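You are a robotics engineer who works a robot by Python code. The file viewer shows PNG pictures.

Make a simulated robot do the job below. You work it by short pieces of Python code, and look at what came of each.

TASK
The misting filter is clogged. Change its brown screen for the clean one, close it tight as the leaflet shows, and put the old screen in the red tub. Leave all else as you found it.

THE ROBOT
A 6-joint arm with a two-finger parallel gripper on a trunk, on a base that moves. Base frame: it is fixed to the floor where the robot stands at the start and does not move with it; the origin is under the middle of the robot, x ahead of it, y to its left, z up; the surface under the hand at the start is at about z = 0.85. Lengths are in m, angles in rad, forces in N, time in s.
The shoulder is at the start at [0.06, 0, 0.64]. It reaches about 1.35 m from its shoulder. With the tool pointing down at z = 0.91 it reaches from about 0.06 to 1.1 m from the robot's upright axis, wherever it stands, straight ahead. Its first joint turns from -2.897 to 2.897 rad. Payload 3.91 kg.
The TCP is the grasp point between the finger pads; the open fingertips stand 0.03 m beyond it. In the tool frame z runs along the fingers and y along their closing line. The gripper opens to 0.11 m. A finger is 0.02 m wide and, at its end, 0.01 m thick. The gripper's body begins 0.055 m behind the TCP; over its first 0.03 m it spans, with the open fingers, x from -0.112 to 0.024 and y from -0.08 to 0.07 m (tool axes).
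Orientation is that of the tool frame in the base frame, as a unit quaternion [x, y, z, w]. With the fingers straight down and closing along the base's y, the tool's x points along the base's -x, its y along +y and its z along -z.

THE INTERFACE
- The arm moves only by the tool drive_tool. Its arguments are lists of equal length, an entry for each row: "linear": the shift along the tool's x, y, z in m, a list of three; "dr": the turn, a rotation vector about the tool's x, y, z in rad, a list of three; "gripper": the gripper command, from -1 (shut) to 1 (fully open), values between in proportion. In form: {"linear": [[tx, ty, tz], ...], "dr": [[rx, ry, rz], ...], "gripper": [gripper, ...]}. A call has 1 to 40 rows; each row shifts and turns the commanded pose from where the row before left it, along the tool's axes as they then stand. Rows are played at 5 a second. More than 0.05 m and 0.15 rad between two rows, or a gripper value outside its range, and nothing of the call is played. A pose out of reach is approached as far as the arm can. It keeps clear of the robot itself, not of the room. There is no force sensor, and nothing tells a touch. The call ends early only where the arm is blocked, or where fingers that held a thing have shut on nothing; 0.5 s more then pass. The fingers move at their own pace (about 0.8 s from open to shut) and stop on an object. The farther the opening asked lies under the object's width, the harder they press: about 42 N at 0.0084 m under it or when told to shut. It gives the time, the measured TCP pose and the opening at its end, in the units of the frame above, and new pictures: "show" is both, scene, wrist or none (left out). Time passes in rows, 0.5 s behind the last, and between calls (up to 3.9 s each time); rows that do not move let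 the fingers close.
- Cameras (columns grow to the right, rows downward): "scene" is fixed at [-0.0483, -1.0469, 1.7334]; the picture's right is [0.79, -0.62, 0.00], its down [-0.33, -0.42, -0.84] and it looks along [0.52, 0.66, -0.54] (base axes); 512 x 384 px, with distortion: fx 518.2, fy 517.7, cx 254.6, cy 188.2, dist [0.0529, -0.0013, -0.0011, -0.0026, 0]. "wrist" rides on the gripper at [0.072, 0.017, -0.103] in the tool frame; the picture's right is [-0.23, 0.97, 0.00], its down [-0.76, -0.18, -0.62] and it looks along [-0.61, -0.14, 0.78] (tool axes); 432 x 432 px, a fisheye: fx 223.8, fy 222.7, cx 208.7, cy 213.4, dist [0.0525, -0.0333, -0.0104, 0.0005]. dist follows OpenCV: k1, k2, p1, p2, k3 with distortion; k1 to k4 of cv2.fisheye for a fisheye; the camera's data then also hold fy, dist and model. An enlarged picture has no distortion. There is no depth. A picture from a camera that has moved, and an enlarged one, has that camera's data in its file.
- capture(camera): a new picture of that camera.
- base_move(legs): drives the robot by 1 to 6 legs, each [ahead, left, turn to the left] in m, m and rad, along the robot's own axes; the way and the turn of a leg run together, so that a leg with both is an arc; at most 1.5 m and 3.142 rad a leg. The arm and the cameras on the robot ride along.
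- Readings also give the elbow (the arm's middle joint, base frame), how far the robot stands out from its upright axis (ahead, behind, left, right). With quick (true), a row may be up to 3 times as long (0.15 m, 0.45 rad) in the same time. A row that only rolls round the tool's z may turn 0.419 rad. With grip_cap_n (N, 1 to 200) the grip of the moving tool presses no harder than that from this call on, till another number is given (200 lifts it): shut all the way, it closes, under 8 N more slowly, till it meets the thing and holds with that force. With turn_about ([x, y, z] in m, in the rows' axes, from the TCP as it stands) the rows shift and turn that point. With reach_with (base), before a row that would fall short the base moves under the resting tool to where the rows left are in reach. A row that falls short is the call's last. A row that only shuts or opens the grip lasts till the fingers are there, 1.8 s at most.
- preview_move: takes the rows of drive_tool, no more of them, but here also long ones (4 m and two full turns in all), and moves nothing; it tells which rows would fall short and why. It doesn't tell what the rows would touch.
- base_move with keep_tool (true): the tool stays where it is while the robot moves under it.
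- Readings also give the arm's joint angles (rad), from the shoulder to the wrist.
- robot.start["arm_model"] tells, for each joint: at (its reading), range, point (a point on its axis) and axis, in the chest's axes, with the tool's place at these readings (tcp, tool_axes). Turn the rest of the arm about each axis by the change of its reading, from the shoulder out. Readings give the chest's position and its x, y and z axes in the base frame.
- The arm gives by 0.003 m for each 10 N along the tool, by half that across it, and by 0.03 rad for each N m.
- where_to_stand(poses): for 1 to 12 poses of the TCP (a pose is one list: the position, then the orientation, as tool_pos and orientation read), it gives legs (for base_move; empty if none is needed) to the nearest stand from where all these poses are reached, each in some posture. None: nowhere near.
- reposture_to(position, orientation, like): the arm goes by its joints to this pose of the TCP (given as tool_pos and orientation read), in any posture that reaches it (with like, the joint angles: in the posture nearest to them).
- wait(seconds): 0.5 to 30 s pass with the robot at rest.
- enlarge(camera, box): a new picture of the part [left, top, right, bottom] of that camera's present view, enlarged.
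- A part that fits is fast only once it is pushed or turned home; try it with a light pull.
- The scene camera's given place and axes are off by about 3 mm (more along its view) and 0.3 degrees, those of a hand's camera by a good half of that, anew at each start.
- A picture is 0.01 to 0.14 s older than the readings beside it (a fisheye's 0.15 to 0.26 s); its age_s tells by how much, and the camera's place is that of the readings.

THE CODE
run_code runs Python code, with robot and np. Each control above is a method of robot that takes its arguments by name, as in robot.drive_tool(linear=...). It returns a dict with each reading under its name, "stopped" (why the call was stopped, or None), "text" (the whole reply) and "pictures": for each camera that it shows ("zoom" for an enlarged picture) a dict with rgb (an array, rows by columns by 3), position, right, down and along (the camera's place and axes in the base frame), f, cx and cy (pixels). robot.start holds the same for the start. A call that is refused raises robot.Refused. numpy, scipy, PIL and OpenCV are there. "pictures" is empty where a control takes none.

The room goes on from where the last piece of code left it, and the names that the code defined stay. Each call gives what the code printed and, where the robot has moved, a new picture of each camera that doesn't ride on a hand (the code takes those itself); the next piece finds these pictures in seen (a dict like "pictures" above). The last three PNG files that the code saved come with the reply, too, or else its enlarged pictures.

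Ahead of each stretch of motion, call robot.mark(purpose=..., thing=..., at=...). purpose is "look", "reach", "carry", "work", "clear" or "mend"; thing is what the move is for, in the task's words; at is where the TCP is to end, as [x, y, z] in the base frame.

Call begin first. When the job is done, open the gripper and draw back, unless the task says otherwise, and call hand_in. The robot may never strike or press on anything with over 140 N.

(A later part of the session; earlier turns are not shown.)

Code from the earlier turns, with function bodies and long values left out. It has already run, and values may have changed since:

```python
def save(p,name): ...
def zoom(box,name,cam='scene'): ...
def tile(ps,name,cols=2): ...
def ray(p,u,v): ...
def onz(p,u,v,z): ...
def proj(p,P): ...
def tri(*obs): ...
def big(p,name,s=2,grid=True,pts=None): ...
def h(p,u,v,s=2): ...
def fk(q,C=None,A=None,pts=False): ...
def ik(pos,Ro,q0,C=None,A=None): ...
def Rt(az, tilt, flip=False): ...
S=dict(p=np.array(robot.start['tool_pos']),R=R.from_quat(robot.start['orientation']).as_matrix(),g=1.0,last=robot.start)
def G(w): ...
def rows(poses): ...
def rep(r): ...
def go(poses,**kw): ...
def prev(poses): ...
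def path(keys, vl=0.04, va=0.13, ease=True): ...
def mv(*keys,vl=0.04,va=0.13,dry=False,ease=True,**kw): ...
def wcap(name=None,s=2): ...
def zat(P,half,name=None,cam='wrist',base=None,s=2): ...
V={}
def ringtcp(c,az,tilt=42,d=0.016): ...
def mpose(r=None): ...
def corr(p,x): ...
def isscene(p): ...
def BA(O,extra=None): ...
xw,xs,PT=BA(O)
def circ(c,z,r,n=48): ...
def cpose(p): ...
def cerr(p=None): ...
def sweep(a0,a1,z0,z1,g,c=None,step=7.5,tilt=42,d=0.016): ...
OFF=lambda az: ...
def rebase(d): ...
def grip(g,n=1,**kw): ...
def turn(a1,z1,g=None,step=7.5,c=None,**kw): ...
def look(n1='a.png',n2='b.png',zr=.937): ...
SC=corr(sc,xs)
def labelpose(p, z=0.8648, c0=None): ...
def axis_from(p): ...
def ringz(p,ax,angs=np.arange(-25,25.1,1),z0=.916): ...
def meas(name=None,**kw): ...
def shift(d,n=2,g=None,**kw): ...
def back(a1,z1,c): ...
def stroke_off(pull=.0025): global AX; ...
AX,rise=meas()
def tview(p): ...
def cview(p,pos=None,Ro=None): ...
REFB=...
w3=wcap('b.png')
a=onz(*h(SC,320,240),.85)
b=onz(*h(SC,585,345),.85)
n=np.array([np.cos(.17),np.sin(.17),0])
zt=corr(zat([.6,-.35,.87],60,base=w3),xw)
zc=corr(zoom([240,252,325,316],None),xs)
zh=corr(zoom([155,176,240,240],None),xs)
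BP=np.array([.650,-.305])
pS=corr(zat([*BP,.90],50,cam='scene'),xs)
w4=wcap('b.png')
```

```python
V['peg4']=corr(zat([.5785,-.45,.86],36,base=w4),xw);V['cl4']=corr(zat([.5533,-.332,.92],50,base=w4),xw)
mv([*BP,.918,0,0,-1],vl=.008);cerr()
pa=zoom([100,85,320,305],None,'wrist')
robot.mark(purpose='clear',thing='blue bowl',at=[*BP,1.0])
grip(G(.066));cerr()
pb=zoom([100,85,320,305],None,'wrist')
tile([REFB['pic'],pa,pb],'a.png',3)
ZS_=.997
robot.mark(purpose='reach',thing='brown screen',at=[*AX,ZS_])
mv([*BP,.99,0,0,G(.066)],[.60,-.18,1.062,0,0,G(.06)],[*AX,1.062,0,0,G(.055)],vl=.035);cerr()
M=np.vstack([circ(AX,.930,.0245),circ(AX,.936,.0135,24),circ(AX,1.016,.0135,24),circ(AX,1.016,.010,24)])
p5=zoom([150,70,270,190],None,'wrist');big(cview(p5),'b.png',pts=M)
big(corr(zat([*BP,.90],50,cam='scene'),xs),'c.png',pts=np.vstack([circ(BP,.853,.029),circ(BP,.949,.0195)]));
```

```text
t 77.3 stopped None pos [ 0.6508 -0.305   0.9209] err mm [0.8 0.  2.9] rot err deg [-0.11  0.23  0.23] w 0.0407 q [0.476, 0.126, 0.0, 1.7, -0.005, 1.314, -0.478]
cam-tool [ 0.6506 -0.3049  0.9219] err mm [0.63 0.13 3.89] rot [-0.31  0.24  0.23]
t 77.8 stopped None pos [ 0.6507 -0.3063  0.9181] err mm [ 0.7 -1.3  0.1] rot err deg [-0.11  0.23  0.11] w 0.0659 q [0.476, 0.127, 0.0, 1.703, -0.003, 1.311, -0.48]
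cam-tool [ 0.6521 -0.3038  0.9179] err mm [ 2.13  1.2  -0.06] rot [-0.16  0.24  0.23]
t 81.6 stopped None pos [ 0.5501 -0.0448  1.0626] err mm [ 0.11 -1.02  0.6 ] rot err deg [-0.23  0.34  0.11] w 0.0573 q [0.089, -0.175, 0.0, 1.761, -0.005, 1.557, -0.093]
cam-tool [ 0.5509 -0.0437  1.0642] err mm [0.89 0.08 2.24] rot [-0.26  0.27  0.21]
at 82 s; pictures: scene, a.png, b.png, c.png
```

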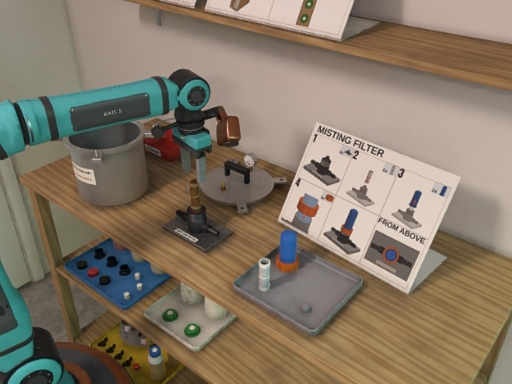

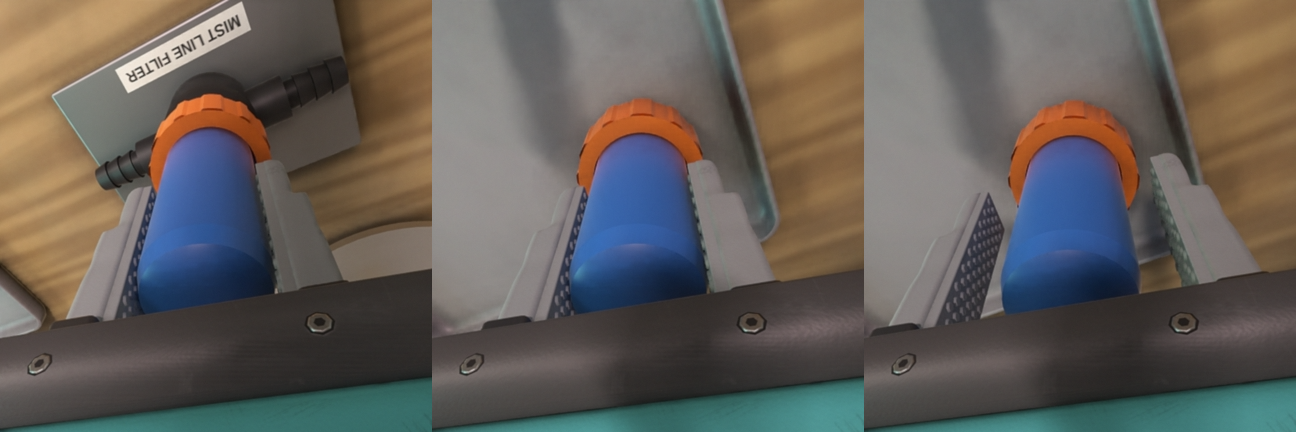

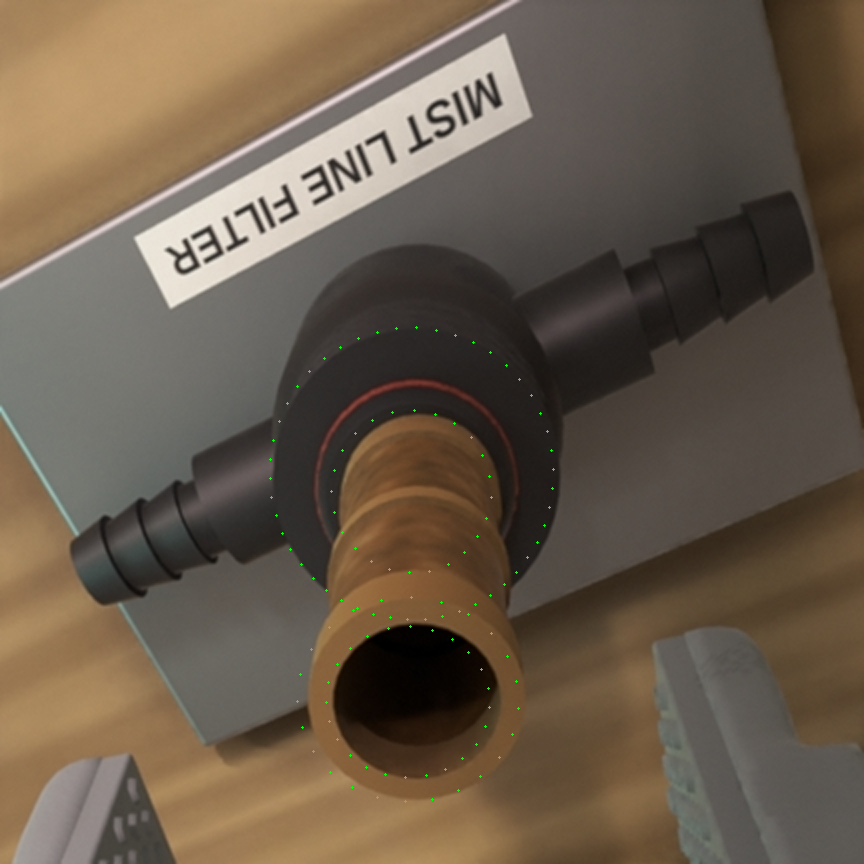

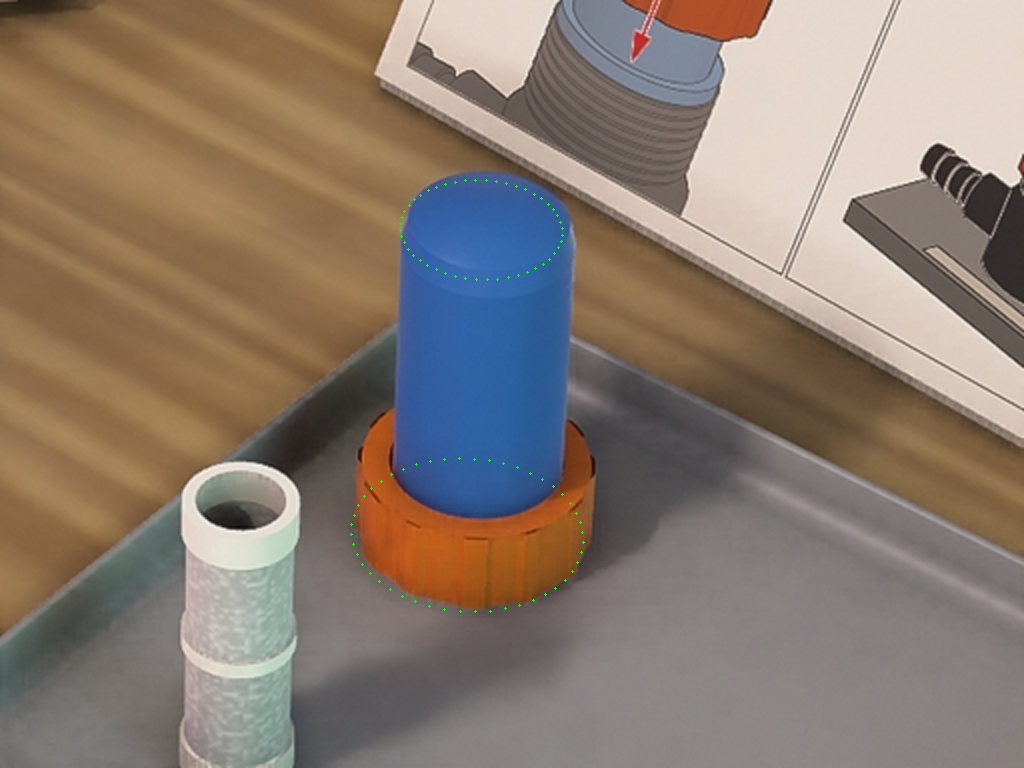

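```python
c=onz(*h(cview(p5),417,701),1.016);print(c)
GS=AX+[.0003,.0007]
mv([*GS,ZS_,0,0,G(.046)],vl=.02);cerr()
pa=zoom([130,110,290,270],None,'wrist')
grip(-1,grip_cap_n=20);cerr()
REFS=dict(cmd=S['p'].copy(),pic=zoom([130,110,290,270],None,'wrist'),wide=zoom([100,85,320,305],None,'wrist'),sc=zoom([155,176,240,240],None))
robot.mark(purpose='work',thing='brown screen: pull off its spigot',at=[*GS,ZS_+.035])
mv([*GS,ZS_+.035,0,0,-1],vl=.007);cerr()
pb=zoom([130,110,290,270],None,'wrist')
tile([pa,REFS['pic'],pb],'a.png',3)
pS=corr(zoom([155,176,240,240],None),xs);big(pS,'b.png');meas()
REFS['up']=dict(cmd=S['p'].copy(),pic=pb,sc=pS,z=zoom([172,110,244,182],None,'wrist'))
big(REFS['up']['z'],'c.png');
```

```text
[ 0.5498 -0.0425  1.016 ]
t 83.1 stopped None pos [ 0.5504 -0.0429  0.998 ] err mm [0.11 0.18 1.  ] rot err deg [-0.23  0.46  0.11] w 0.0458 q [0.087, -0.175, 0.0, 1.881, -0.005, 1.442, -0.093]
cam-tool [ 0.5498 -0.0429  0.9983] err mm [-0.47  0.2   1.28] rot [-0.21  0.46  0.16]
t 84.8 stopped None pos [ 0.5499 -0.043   0.9978] err mm [-0.39  0.08  0.8 ] rot err deg [0.   0.23 0.23] w 0.0257 q [0.089, -0.176, 0.0, 1.883, -0.002, 1.438, -0.094]
cam-tool [ 0.5491 -0.0444  0.998 ] err mm [-1.21 -1.3   0.98] rot [-0.22  0.31  0.09]
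t 86.5 stopped None pos [ 0.5506 -0.0434  1.0313] err mm [ 0.31 -0.32 -0.7 ] rot err deg [-0.11  0.23  0.23] w 0.0254 q [0.087, -0.176, 0.0, 1.819, -0.003, 1.503, -0.091]
cam-tool [ 0.5505 -0.0421  1.0332] err mm [0.23 0.99 1.21] rot [-0.2   0.36  0.21]
axis [ 0.55   -0.0437] turn 2.82 label [0.0144 0.0806] ring bottom 0.9202 rise 5.97 mm
at 87 s; pictures: scene, a.png, b.png, c.png
```

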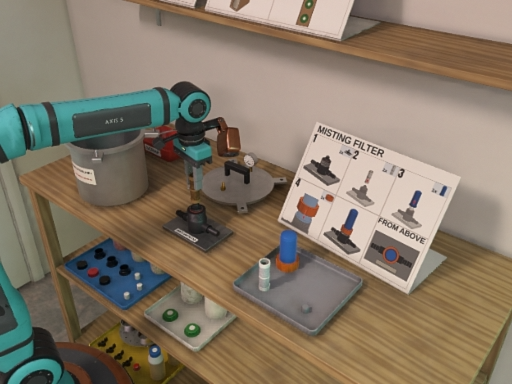

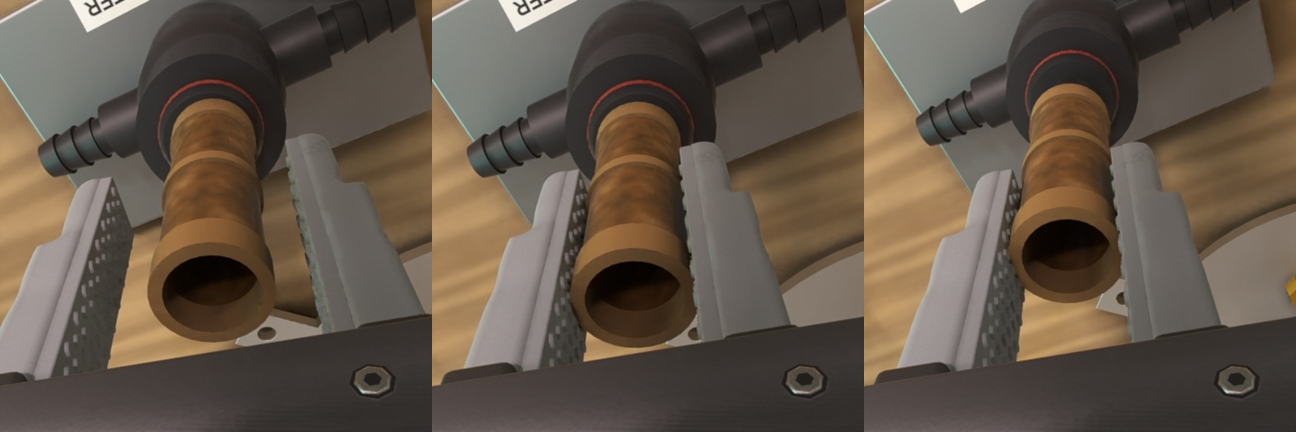

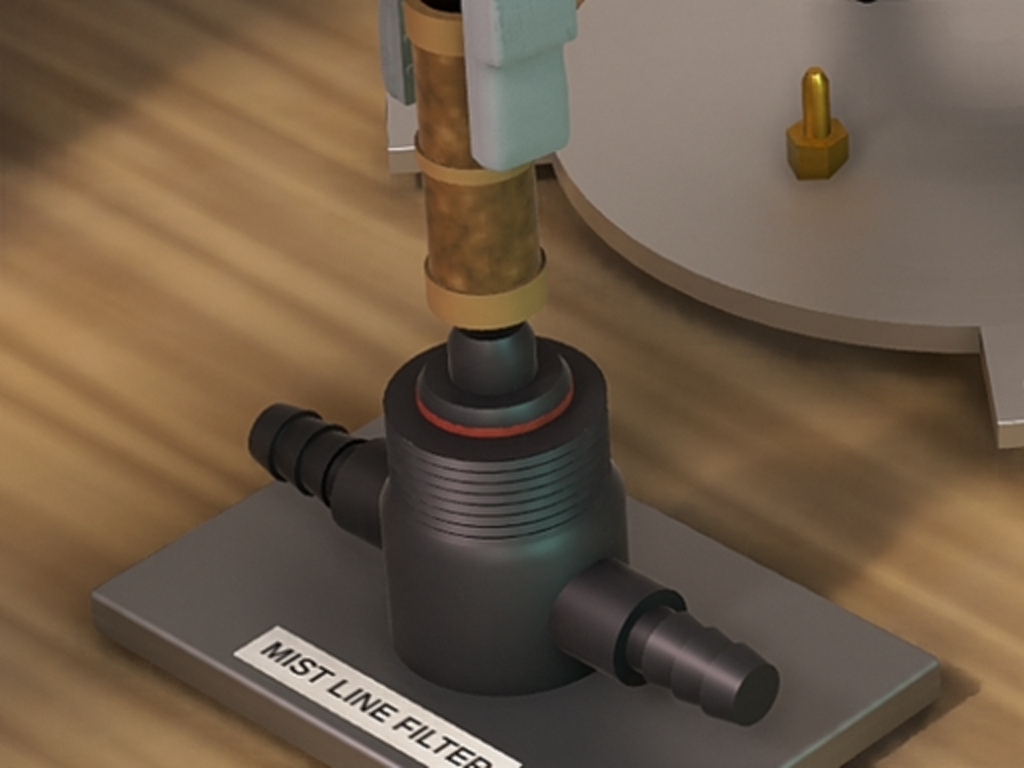

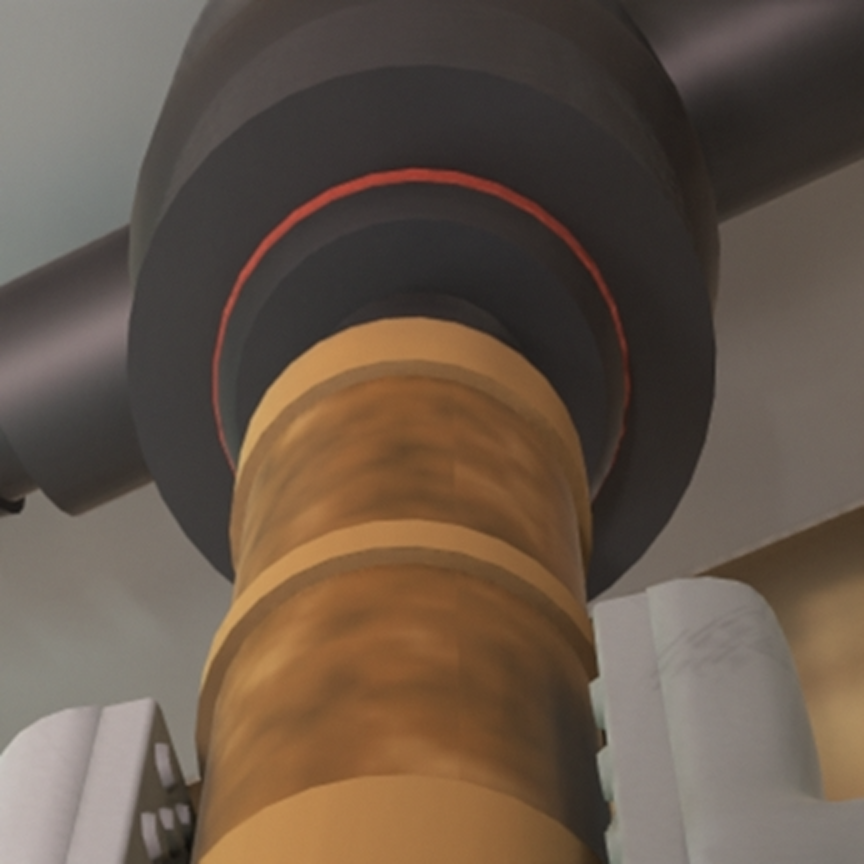

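```python
PEG=np.array([.5783,-.4500]);CL=np.array([.5533,-.3321])
pg=PEG-[.001,0]
robot.mark(purpose='carry',thing='brown screen: stand on the spare peg until the filter is closed',at=[*pg,.93])
mv([.551,-.075,1.045,0,0,-1],[.572,-.39,1.035,0,0,-1],[*pg,.985,0,0,-1],[*pg,.95,0,0,-1],vl=.035);cerr()
M=np.vstack([circ(PEG,.853,.0085,24),circ(PEG,.866,.007,24),circ(PEG,.95-.0755,.013,24),circ(PEG,.95+.0045,.013,24)])
p=zoom([150,100,270,220],None,'wrist');big(cview(p),'a.png',pts=M)
big(corr(zat([*PEG,.89],43,cam='scene'),xs),'b.png',pts=M);
```

```text
t 90.7 stopped None pos [ 0.5784 -0.4503  0.9518] err mm [ 1.1 -0.3  1.8] rot err deg [0.   0.23 0.23] w 0.0254 q [0.714, 0.157, 0.0, 1.606, -0.005, 1.379, -0.717]
cam-tool [ 0.5787 -0.4511  0.953 ] err mm [ 1.36 -1.14  3.03] rot [-0.15  0.33  0.18]
at 91 s; pictures: scene, a.png, b.png
```

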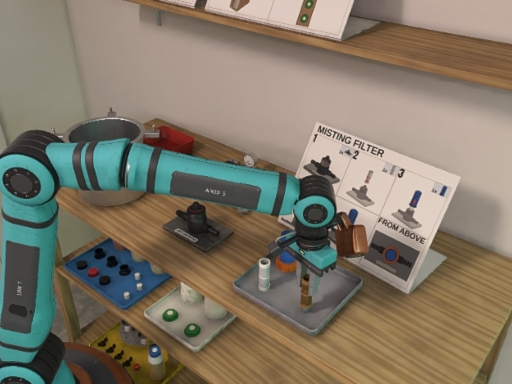

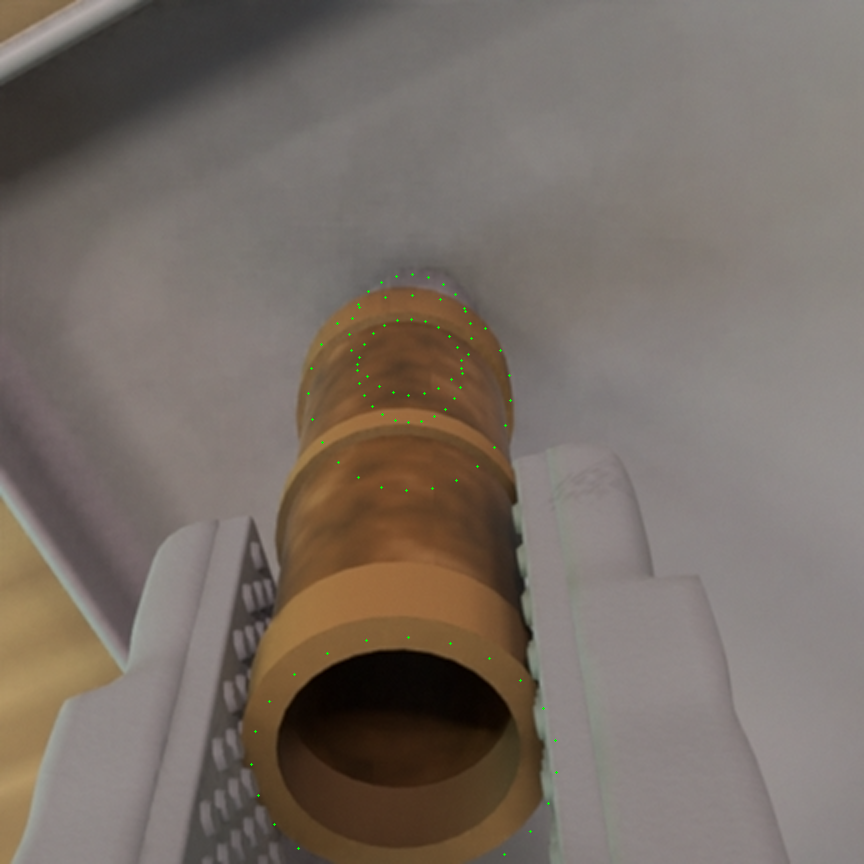

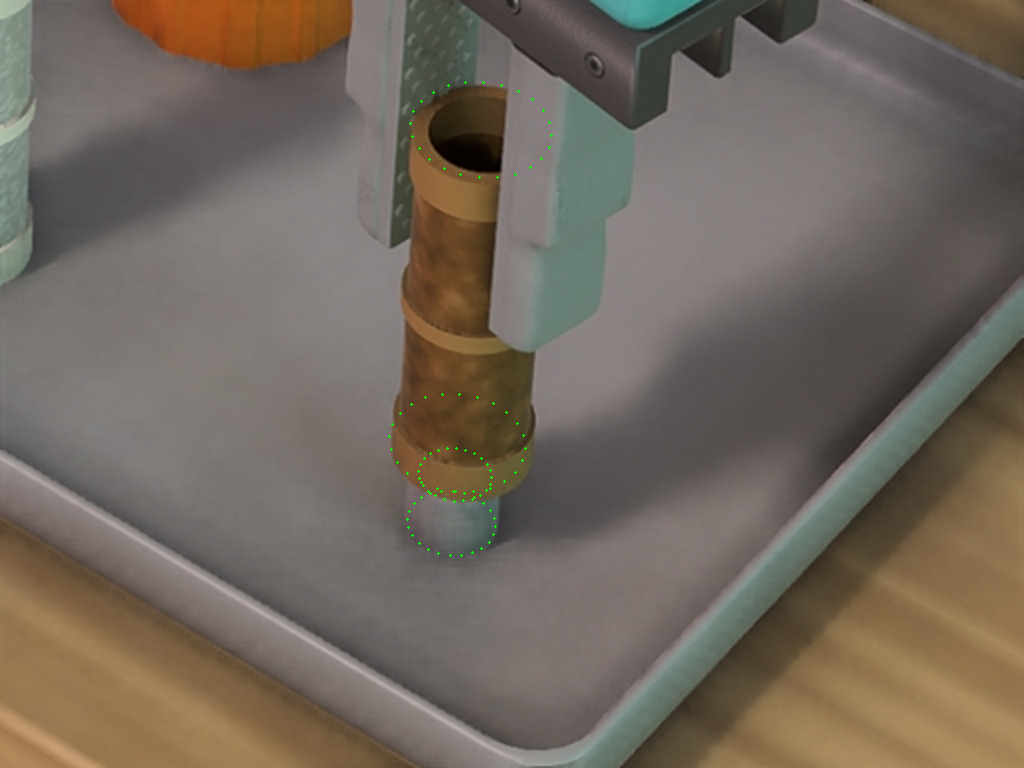

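```python
pg=pg+[.0007,.0014]
mv([*pg,.944,0,0,-1],[*pg,.931,0,0,-1],vl=.006);cerr()
pa=zat([*PEG,.89],43,cam='scene')
robot.mark(purpose='clear',thing='brown screen',at=[*pg,.98])
grip(G(.05));
robot.mark(purpose='reach',thing='clean screen',at=[*CL,.912])
gc=CL-[.0007,-.0005]
mv([*pg,.975,0,0,G(.05)],[.566,-.39,.99,0,0,G(.05)],[*gc,.975,0,0,G(.05)],vl=.03);cerr()
M=np.vstack([circ(CL,.8535,.013,24),circ(CL,.9335,.013,24),circ(CL,.9335,.0098,24)])
p6=zoom([150,70,270,190],None,'wrist');big(cview(p6),'a.png',pts=M)
tile([pa,zat([*PEG,.89],43,cam='scene')],'b.png');
```

```text
t 92.1 stopped None pos [ 0.5796 -0.4487  0.9332] err mm [ 1.6 -0.1  2.2] rot err deg [0.   0.23 0.23] w 0.0254 q [0.712, 0.161, 0.0, 1.637, -0.005, 1.344, -0.716]
cam-tool [ 0.5805 -0.4479  0.9327] err mm [2.47 0.65 1.69] rot [-0.14  0.28  0.24]
t 92.7 stopped None pos [ 0.5797 -0.449   0.9335] err mm [ 1.7 -0.4  2.5] rot err deg [-0.11  0.46  0.  ] w 0.0503 q [0.712, 0.161, 0.0, 1.635, -0.005, 1.346, -0.716]
t 95.0 stopped None pos [ 0.5535 -0.3316  0.9763] err mm [0.9 0.  1.3] rot err deg [-0.11  0.46  0.  ] w 0.0503 q [0.592, 0.0, 0.0, 1.747, -0.005, 1.398, -0.595]
cam-tool [ 0.5543 -0.3308  0.9765] err mm [1.73 0.81 1.55] rot [-0.03  0.45  0.13]
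at 95 s; pictures: scene, a.png, b.png
```

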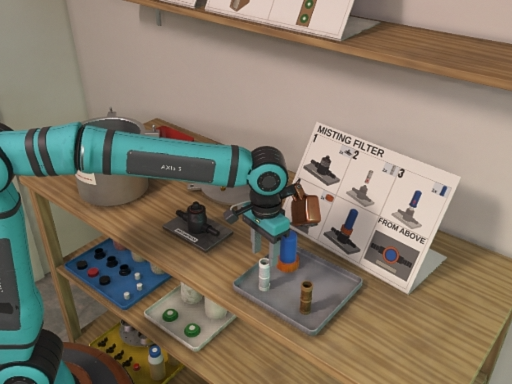

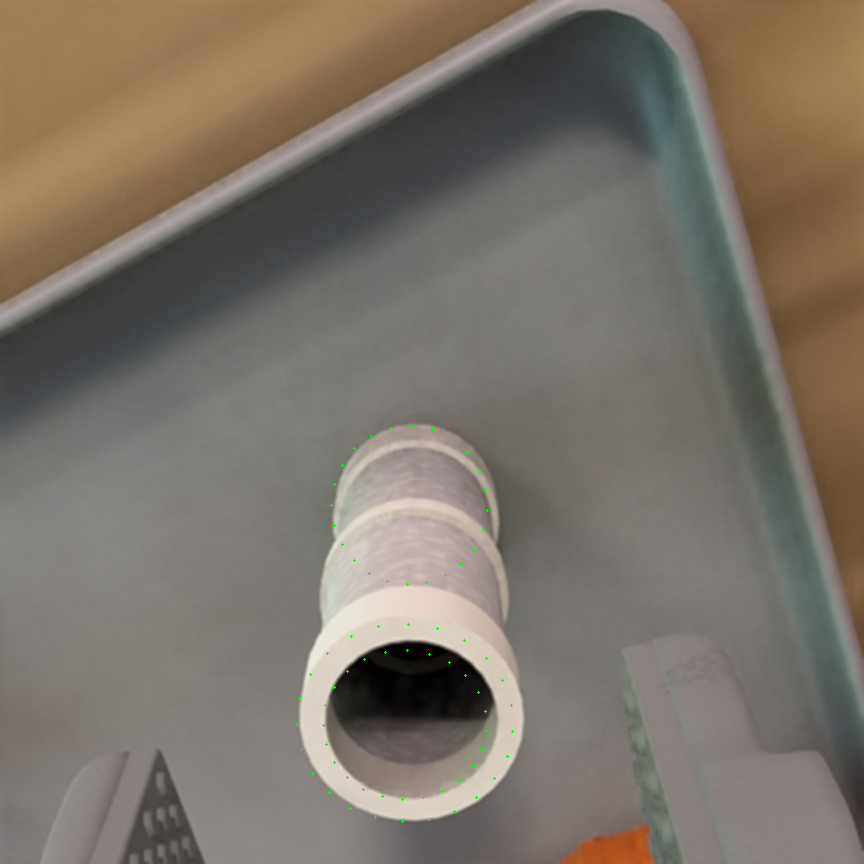

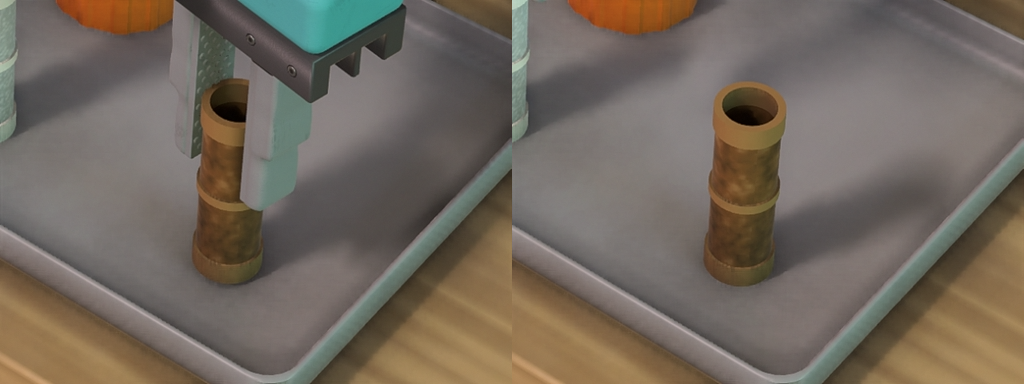

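```python
print(onz(*h(cview(p6),411,718),.9335))
gc=gc+[0,-.0001]
mv([*gc,.9135,0,0,G(.044)],vl=.02);cerr()
grip(-1,grip_cap_n=35);cerr()
pa=zoom([130,110,290,270],None,'wrist')
robot.mark(purpose='carry',thing='clean screen: onto the spigot of the filter head',at=[*GS,ZS_])
mv([*gc,.95,0,0,-1],[.552,-.28,1.01,0,0,-1],[.5505,-.09,1.045,0,0,-1],[*GS,1.035,0,0,-1],[*GS,1.0175,0,0,-1],vl=.03);cerr()
pb=zoom([130,110,290,270],None,'wrist')
tile([REFS['pic'],pa,pb],'a.png',3)
pS=corr(zoom([155,176,240,240],None),xs);big(pS,'b.png')
pz=zoom([172,110,244,182],None,'wrist');big(pz,'c.png');
```

```text
[ 0.5523 -0.3311  0.9335]
t 96.4 stopped None pos [ 0.5535 -0.3307  0.9138] err mm [0.9 1.  0.3] rot err deg [-0.11  0.23  0.11] w 0.0442 q [0.59, 0.012, 0.0, 1.845, -0.005, 1.281, -0.593]
cam-tool [ 0.5538 -0.33    0.9153] err mm [1.21 1.69 1.85] rot [-0.15  0.24  0.13]
t 97.4 stopped None pos [ 0.5543 -0.3326  0.9143] err mm [ 1.7 -0.9  0.8] rot err deg [0.   0.46 0.23] w 0.026 q [0.592, 0.014, 0.0, 1.843, -0.003, 1.286, -0.593]
cam-tool [ 0.5531 -0.3307  0.916 ] err mm [0.48 1.01 2.52] rot [0.   0.38 0.25]
t 100.9 stopped None pos [ 0.5511 -0.0423  1.018 ] err mm [0.81 0.78 0.5 ] rot err deg [-0.11  0.46  0.23] w 0.026 q [0.086, -0.176, 0.0, 1.845, -0.002, 1.478, -0.089]
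cam-tool [ 0.5502 -0.0406  1.0185] err mm [-0.06  2.44  1.03] rot [-0.14  0.33  0.09]
at 101 s; pictures: scene, a.png, b.png, c.png
```

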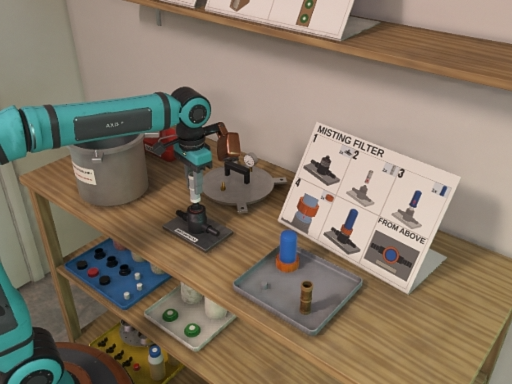

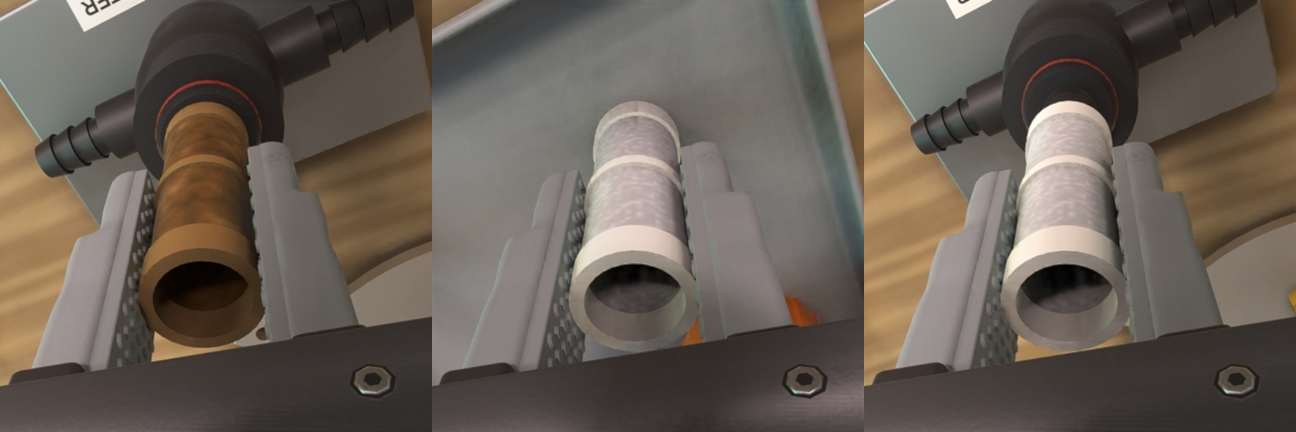

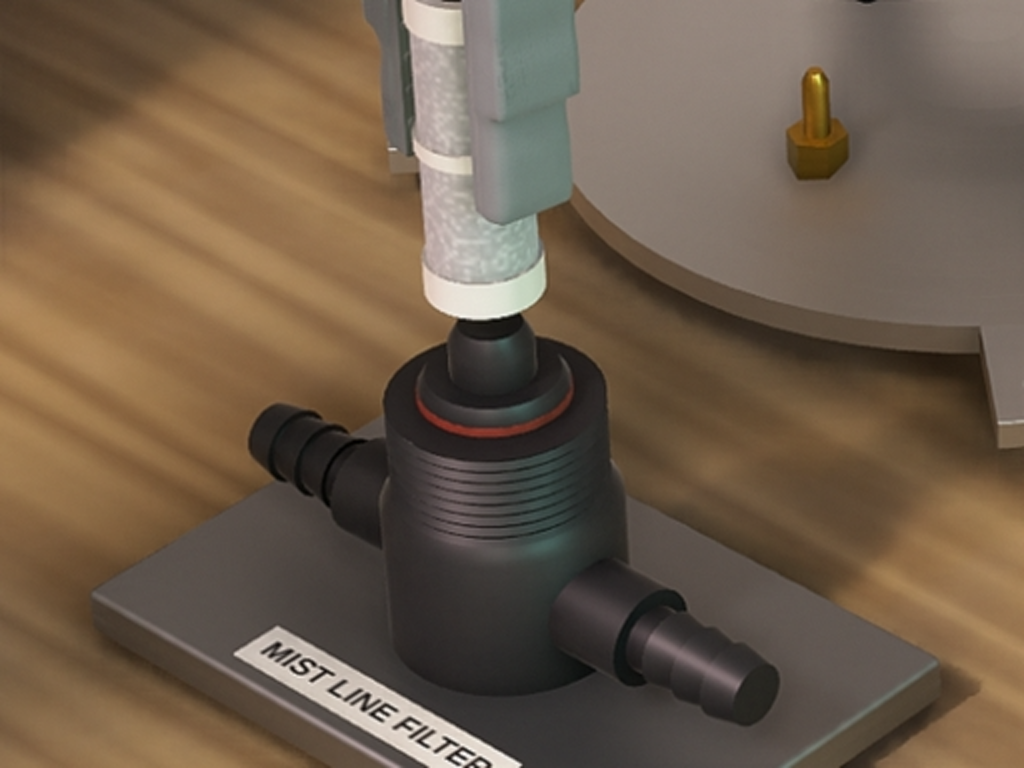

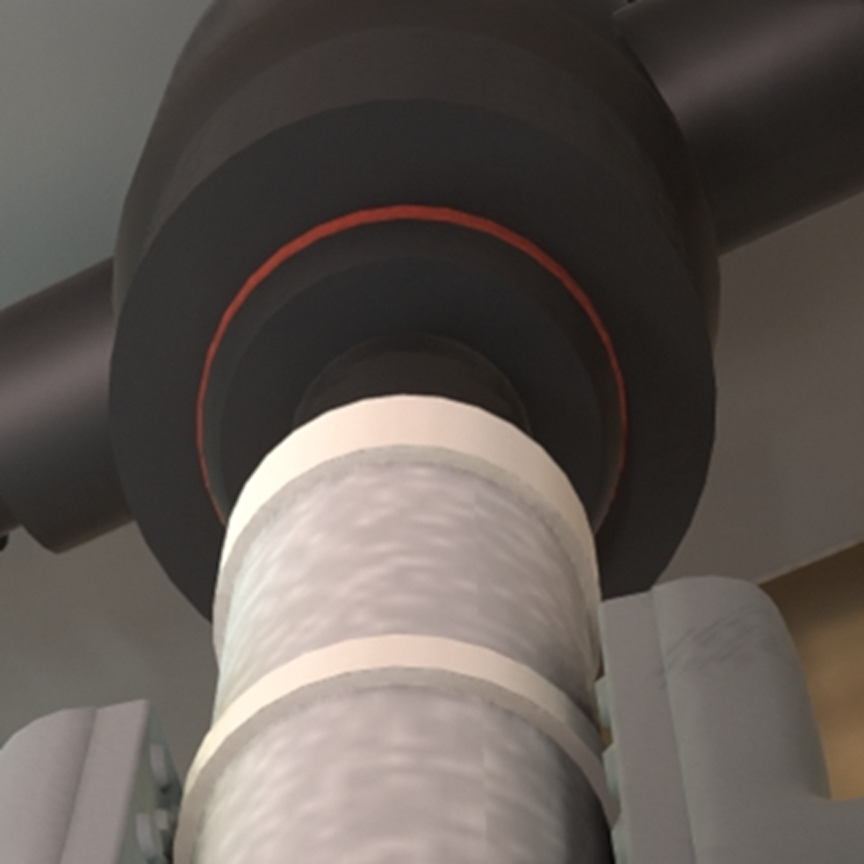

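```python
cv=cview(pz);a=onz(*h(cv,412,415),.932);b=onz(*h(cv,407,610),.966)
ew=np.array([.226,.974]);dw=(b-a)[:2]@ew
es=np.array([.859,-.512]);ds=(onz(*h(pS,485,283),.958)-onz(*h(pS,492.5,355),.939))[:2]@es
d=np.linalg.solve(np.array([ew,es]),[dw,ds]);print(dw,ds,d)
gs=GS-np.clip(d,-.001,.001)
robot.mark(purpose='work',thing='clean screen: press home on the spigot',at=[*gs,.993])
mv([*gs,1.011,0,0,-1],[*gs,.9935,0,0,-1],vl=.005);cerr()
pS=corr(zoom([155,176,240,240],None),xs)
tile([big(REFS['sc'],None)[150:550,300:700],big(pS,None)[150:550,300:700]],'b.png')
pc=zoom([130,110,290,270],None,'wrist');tile([REFS['pic'],pb,pc],'a.png',3)
```

```text
-7.858287182854163e-05 -0.000532922477551773 [-0.0006  0.0001]
t 102.6 stopped None pos [ 0.5511 -0.0426  0.9952] err mm [0.22 0.53 1.7 ] rot err deg [-0.34  0.46  0.23] w 0.026 q [0.084, -0.173, 0.0, 1.883, -0.005, 1.436, -0.087]
cam-tool [ 0.5512 -0.0417  0.9964] err mm [0.35 1.47 2.93] rot [-0.17  0.42  0.27]
at 103 s; pictures: scene, b.png, a.png
```

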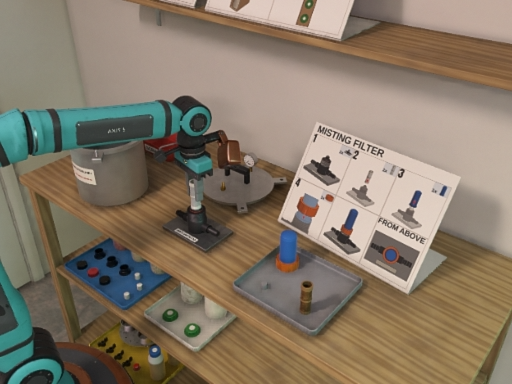

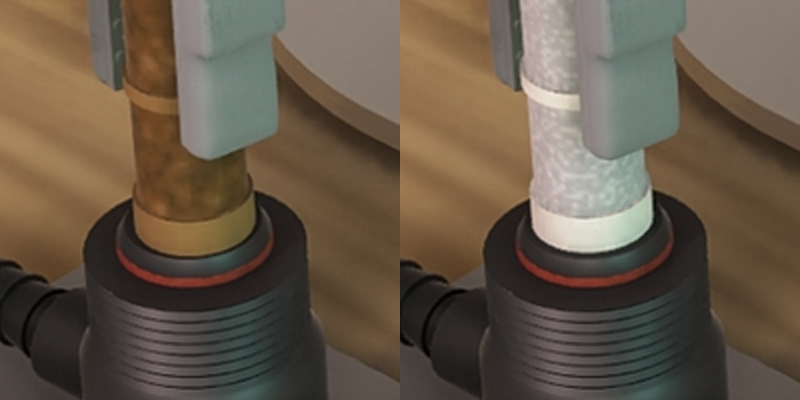

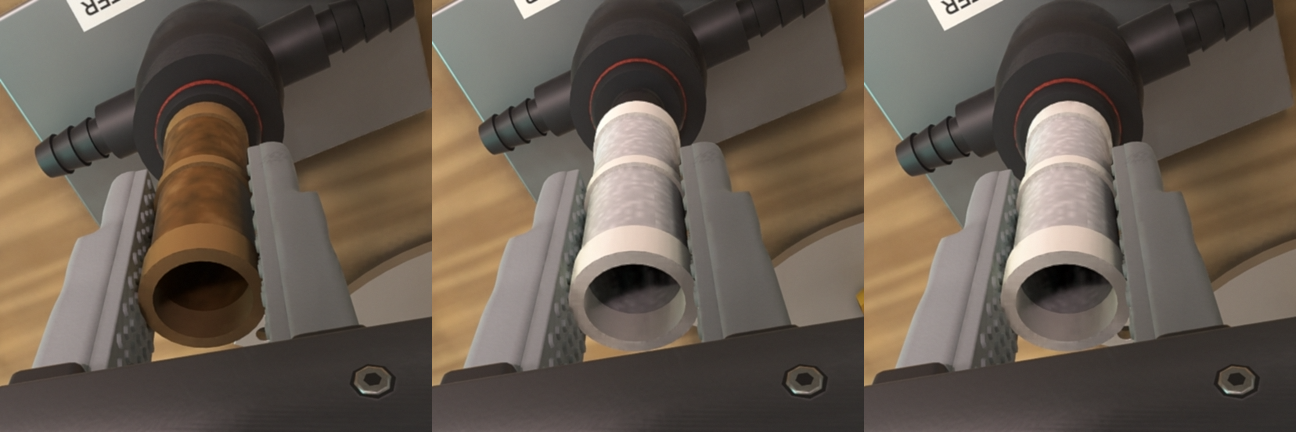

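```python
def crop(p,s=4,box=(200,140,300,230)): return big(p,None,s)[box[1]*s:box[3]*s,box[0]*s:box[2]*s]
p1=pS
shift([0,0,-.0045],n=3);cerr()
p2=zoom([155,176,240,240],None)
tile([crop(REFS['sc']),crop(p1),crop(p2)],'b.png',3)
pd=zoom([130,110,290,270],None,'wrist');tile([REFS['pic'],pc,pd],'a.png',3)
```

```text
t 103.3 stopped None pos [ 0.551  -0.0427  0.9951] err mm [0.12 0.43 6.1 ] rot err deg [-0.23  0.34  0.23] w 0.026 q [0.086, -0.173, 0.0, 1.883, -0.003, 1.435, -0.089]
cam-tool [ 0.5503 -0.0419  0.9965] err mm [-0.59  1.19  7.49] rot [-0.1   0.27  0.27]
at 103 s; pictures: scene, b.png, a.png
```

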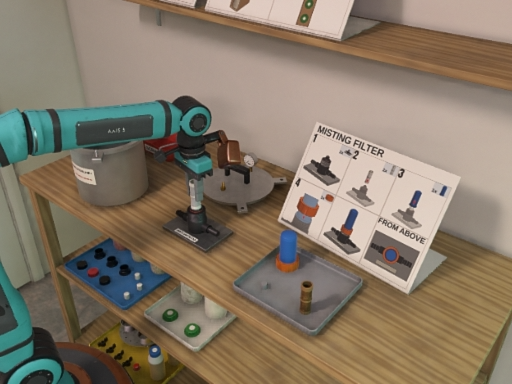

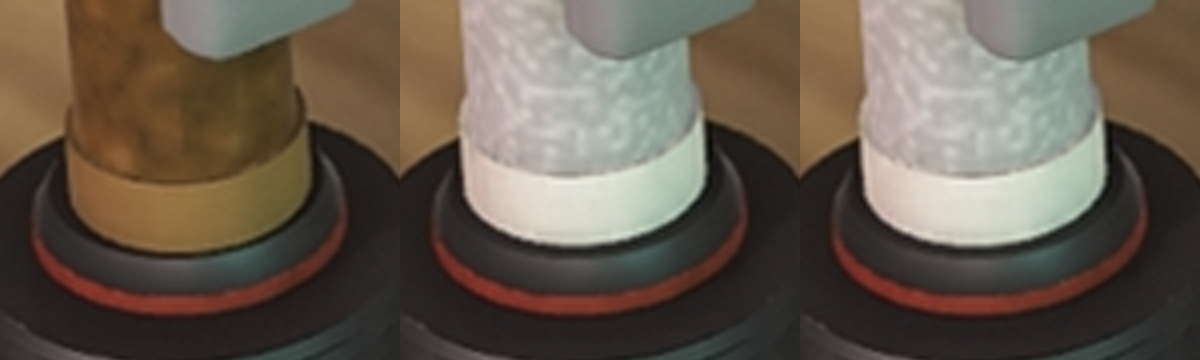

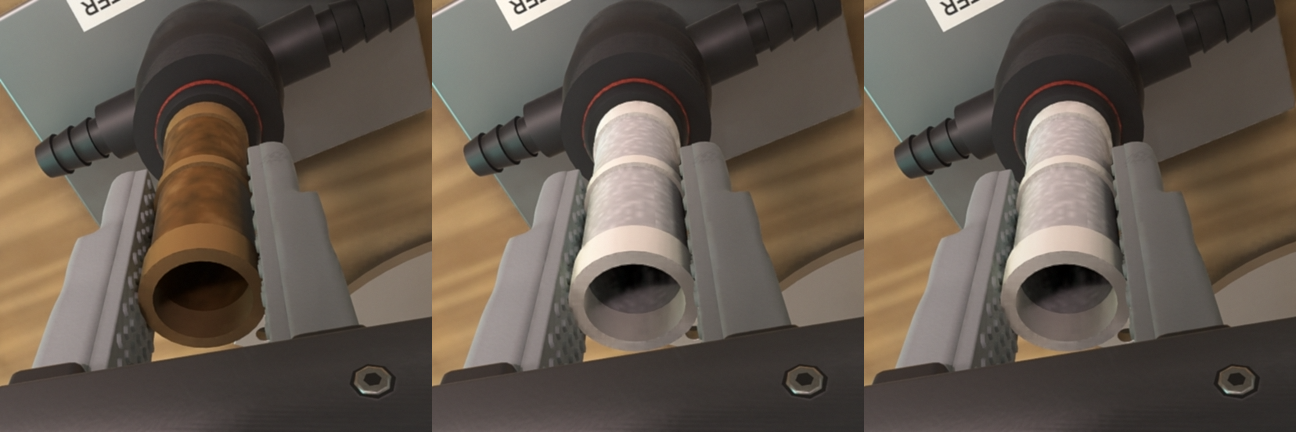

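```python
p3=zoom([155,176,240,240],None);cerr()
bx=(200,100,300,230)
tile([crop(zh,4,bx),crop(REFS['sc'],4,bx),crop(p3,4,bx)],'b.png',3)
for p in(zh,REFS['sc'],p1,p2,p3):
    col=p['rgb'][:,244:250,0].astype(float).mean(1);print(p['cy'],col[178:210].round().astype(int))
```

```text
cam-tool [ 0.5503 -0.0419  0.9965] err mm [-0.59  1.19  7.49] rot [-0.1   0.27  0.27]
72.9 [ 96  98  99  99 100 100 120 147 142 143 143 141 139 139 139 139 138 136
 133 129 122 120 116  74  36  32  58  90  87  80  75  69]
72.9 [ 94  98 100 101 103 104 102  97 133 151 147 148 149 148 147 146 145 144
 143 141 140 136 132 134 122  55  51  91  87  80  75  70]
72.9 [178 172 168 170 170 171 218 231 223 224 224 222 219 219 219 218 217 216
 214 209 202 208 190  98  41  45  64  88  84  80  74  68]
72.9 [179 174 169 171 171 158 201 233 222 224 224 222 218 218 218 217 216 215
 213 209 201 204 202 116  44  47  66  88  85  79  74  68]
72.9 [179 174 169 171 170 158 203 233 223 223 224 221 218 217 218 217 216 215
 213 208 201 205 202 117  44  46  66  88  85  79  74  69]
at 103 s; pictures: b.png
```

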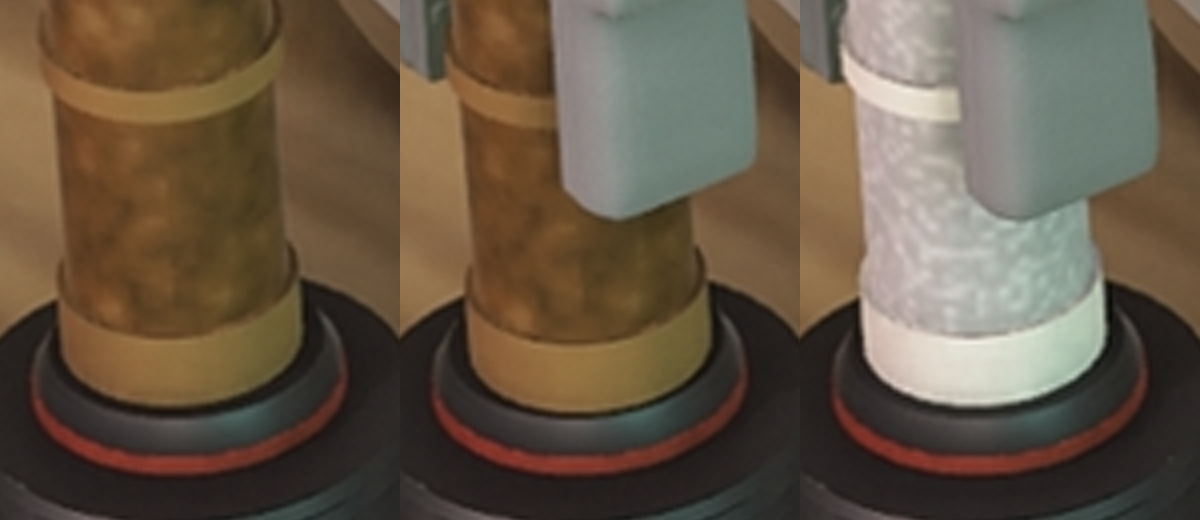

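```python
robot.mark(purpose='work',thing='clean screen: light pull to check the fit',at=[*gs,.999])
shift([0,0,.0095],n=4,grip_cap_n=8);cerr()
p4=zoom([155,176,240,240],None)
tile([crop(zh,4,bx),crop(p3,4,bx),crop(p4,4,bx)],'b.png',3)
col=p4['rgb'][:,244:250,0].astype(float).mean(1);print(col[178:210].round().astype(int))
pe=zoom([130,110,290,270],None,'wrist');tile([pd,pe],'a.png',2)
```

```text
t 104.4 stopped None pos [ 0.5511 -0.0427  0.9981] err mm [ 0.22  0.43 -0.4 ] rot err deg [-0.34  0.34  0.34] w 0.0263 q [0.084, -0.175, 0.0, 1.878, -0.005, 1.442, -0.087]
cam-tool [ 0.5506 -0.0424  1.0001] err mm [-0.28  0.75  1.61] rot [-0.24  0.37  0.2 ]
[228 231 226 226 225 225 224 225 225 225 226 224 220 220 220 231 194  65
  16  27  28  30  31  33  34  32  56  89  86  79  74  69]
at 104 s; pictures: scene, b.png, a.png
```

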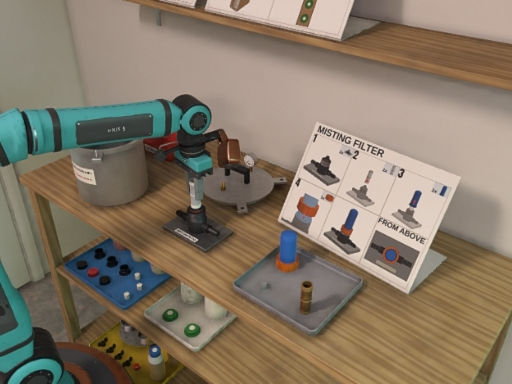

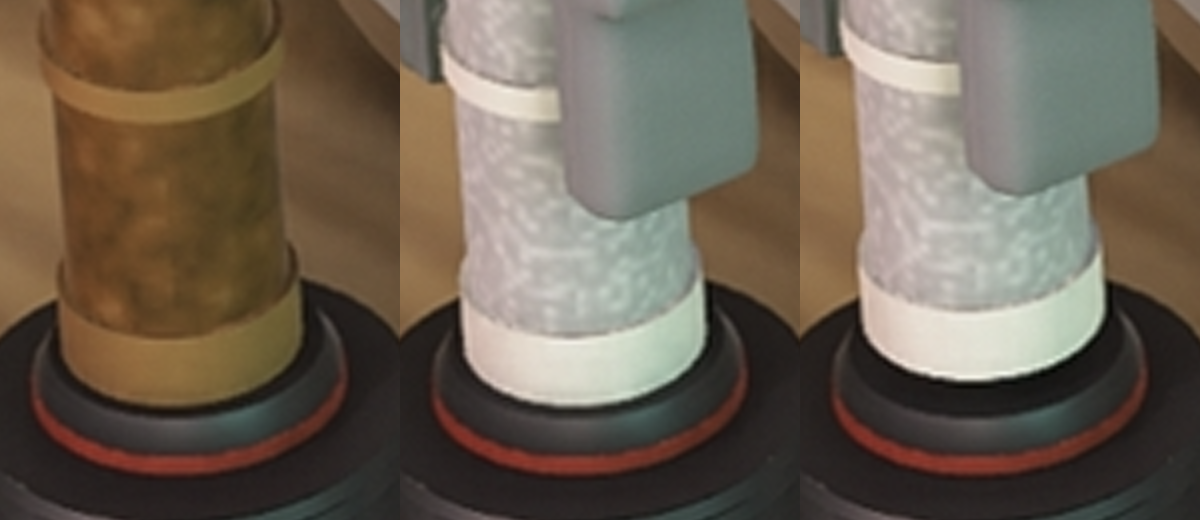

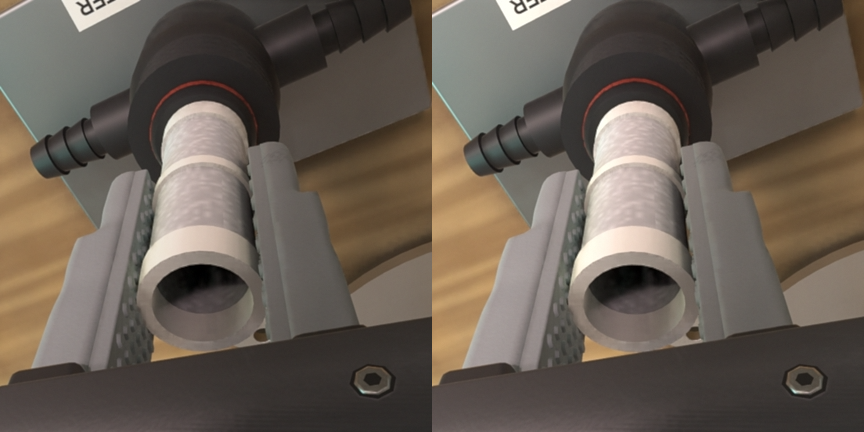

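```python
def edge(p):
    col=p['rgb'][:,244:250,0].astype(float).mean(1)[165:205];i=np.nonzero(col>125)[0][-1]
    return 165+i+(col[i]-125)/(col[i]-col[i+1])
print([edge(p) for p in(p1,p3,p4)])
robot.mark(purpose='work',thing='clean screen: lift clear and press home again',at=[*gs,.986])
gs=gs+[0,-.0004]
def zrows(zs_,xy,g=-1,**kw):
    r=go([(np.array([*xy,z]),S['R'],g) for z in zs_],**kw);S['k'][:3]=list(S['p']);S['k'][5]=g;return r
zrows([1.002,1.008,1.014,1.017,1.016,1.011,1.006,1.001,.997,.993,.989,.986,.986,.986,.986],gs,grip_cap_n=40);cerr()
r=robot.wait(seconds=.5);rep(r)
p5_=zoom([155,176,240,240],None);print(edge(p5_))
tile([crop(zh,4,bx),crop(p3,4,bx),crop(p5_,4,bx)],'b.png',3)
pf=zoom([130,110,290,270],None,'wrist');tile([pe,pf],'a.png',2)
```

```text
[np.float64(200.7114337568058), np.float64(200.9035433070866), np.float64(194.5374677002584)]
t 107.5 stopped None pos [ 0.5506 -0.0431  0.9963] err mm [-0.28  0.43 10.3 ] rot err deg [0.   0.11 0.11] w 0.0259 q [0.087, -0.175, 0.0, 1.885, 0.0, 1.431, -0.093]
cam-tool [ 0.5501 -0.042   0.9959] err mm [-0.77  1.54  9.93] rot [-0.01  0.14  0.18]
t 108.0 stopped None pos [ 0.5506 -0.0431  0.9963] err mm [-0.28  0.43 10.3 ] rot err deg [0.   0.11 0.11] w 0.0259 q [0.087, -0.173, 0.0, 1.885, 0.0, 1.431, -0.093]
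201.68243243243242
at 108 s; pictures: scene, b.png, a.png
```

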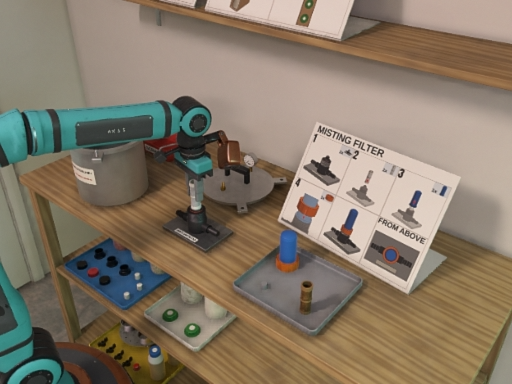

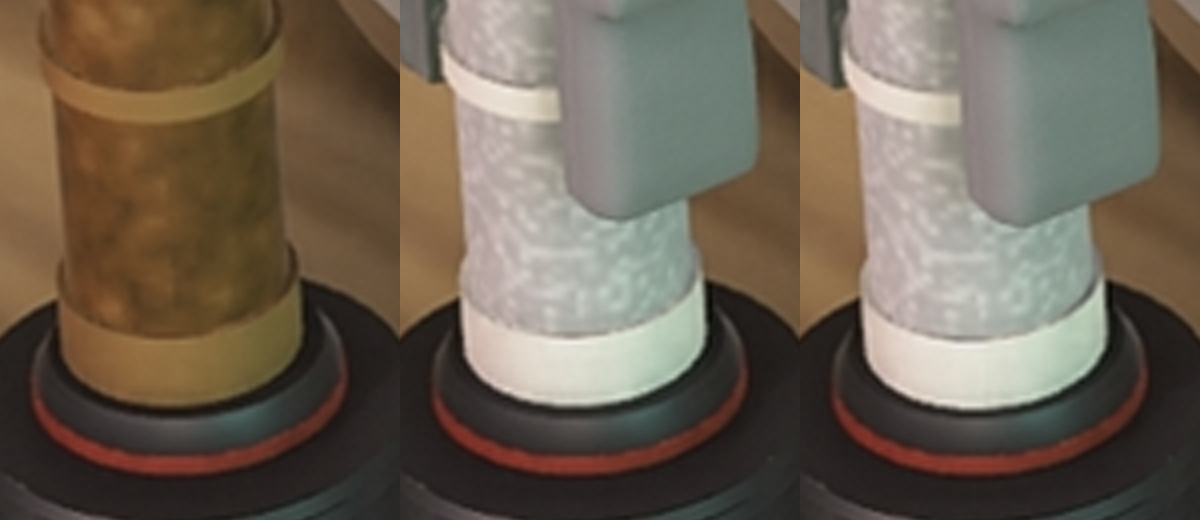

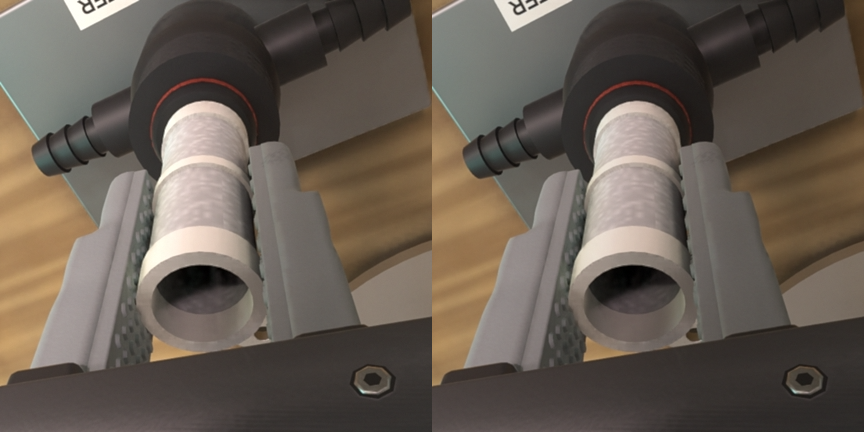

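```python
robot.mark(purpose='work',thing='clean screen: light pull to check the fit',at=[*gs,.9962])
zrows([.990,.993,.995,.9962,.9962,.9962],gs);cerr()
p6_=zoom([155,176,240,240],None);print(edge(p6_))
tile([crop(zh,4,bx),crop(p5_,4,bx),crop(p6_,4,bx)],'b.png',3)
```

```text
t 109.3 stopped None pos [ 0.5498 -0.043   0.9967] err mm [-1.08  0.53  0.5 ] rot err deg [0.   0.23 0.11] w 0.0259 q [0.087, -0.175, 0.0, 1.881, 0.0, 1.436, -0.091]
cam-tool [ 0.5511 -0.0418  0.9968] err mm [0.19 1.73 0.59] rot [0.07 0.15 0.14]
197.76301369863015
at 109 s; pictures: scene, b.png
```

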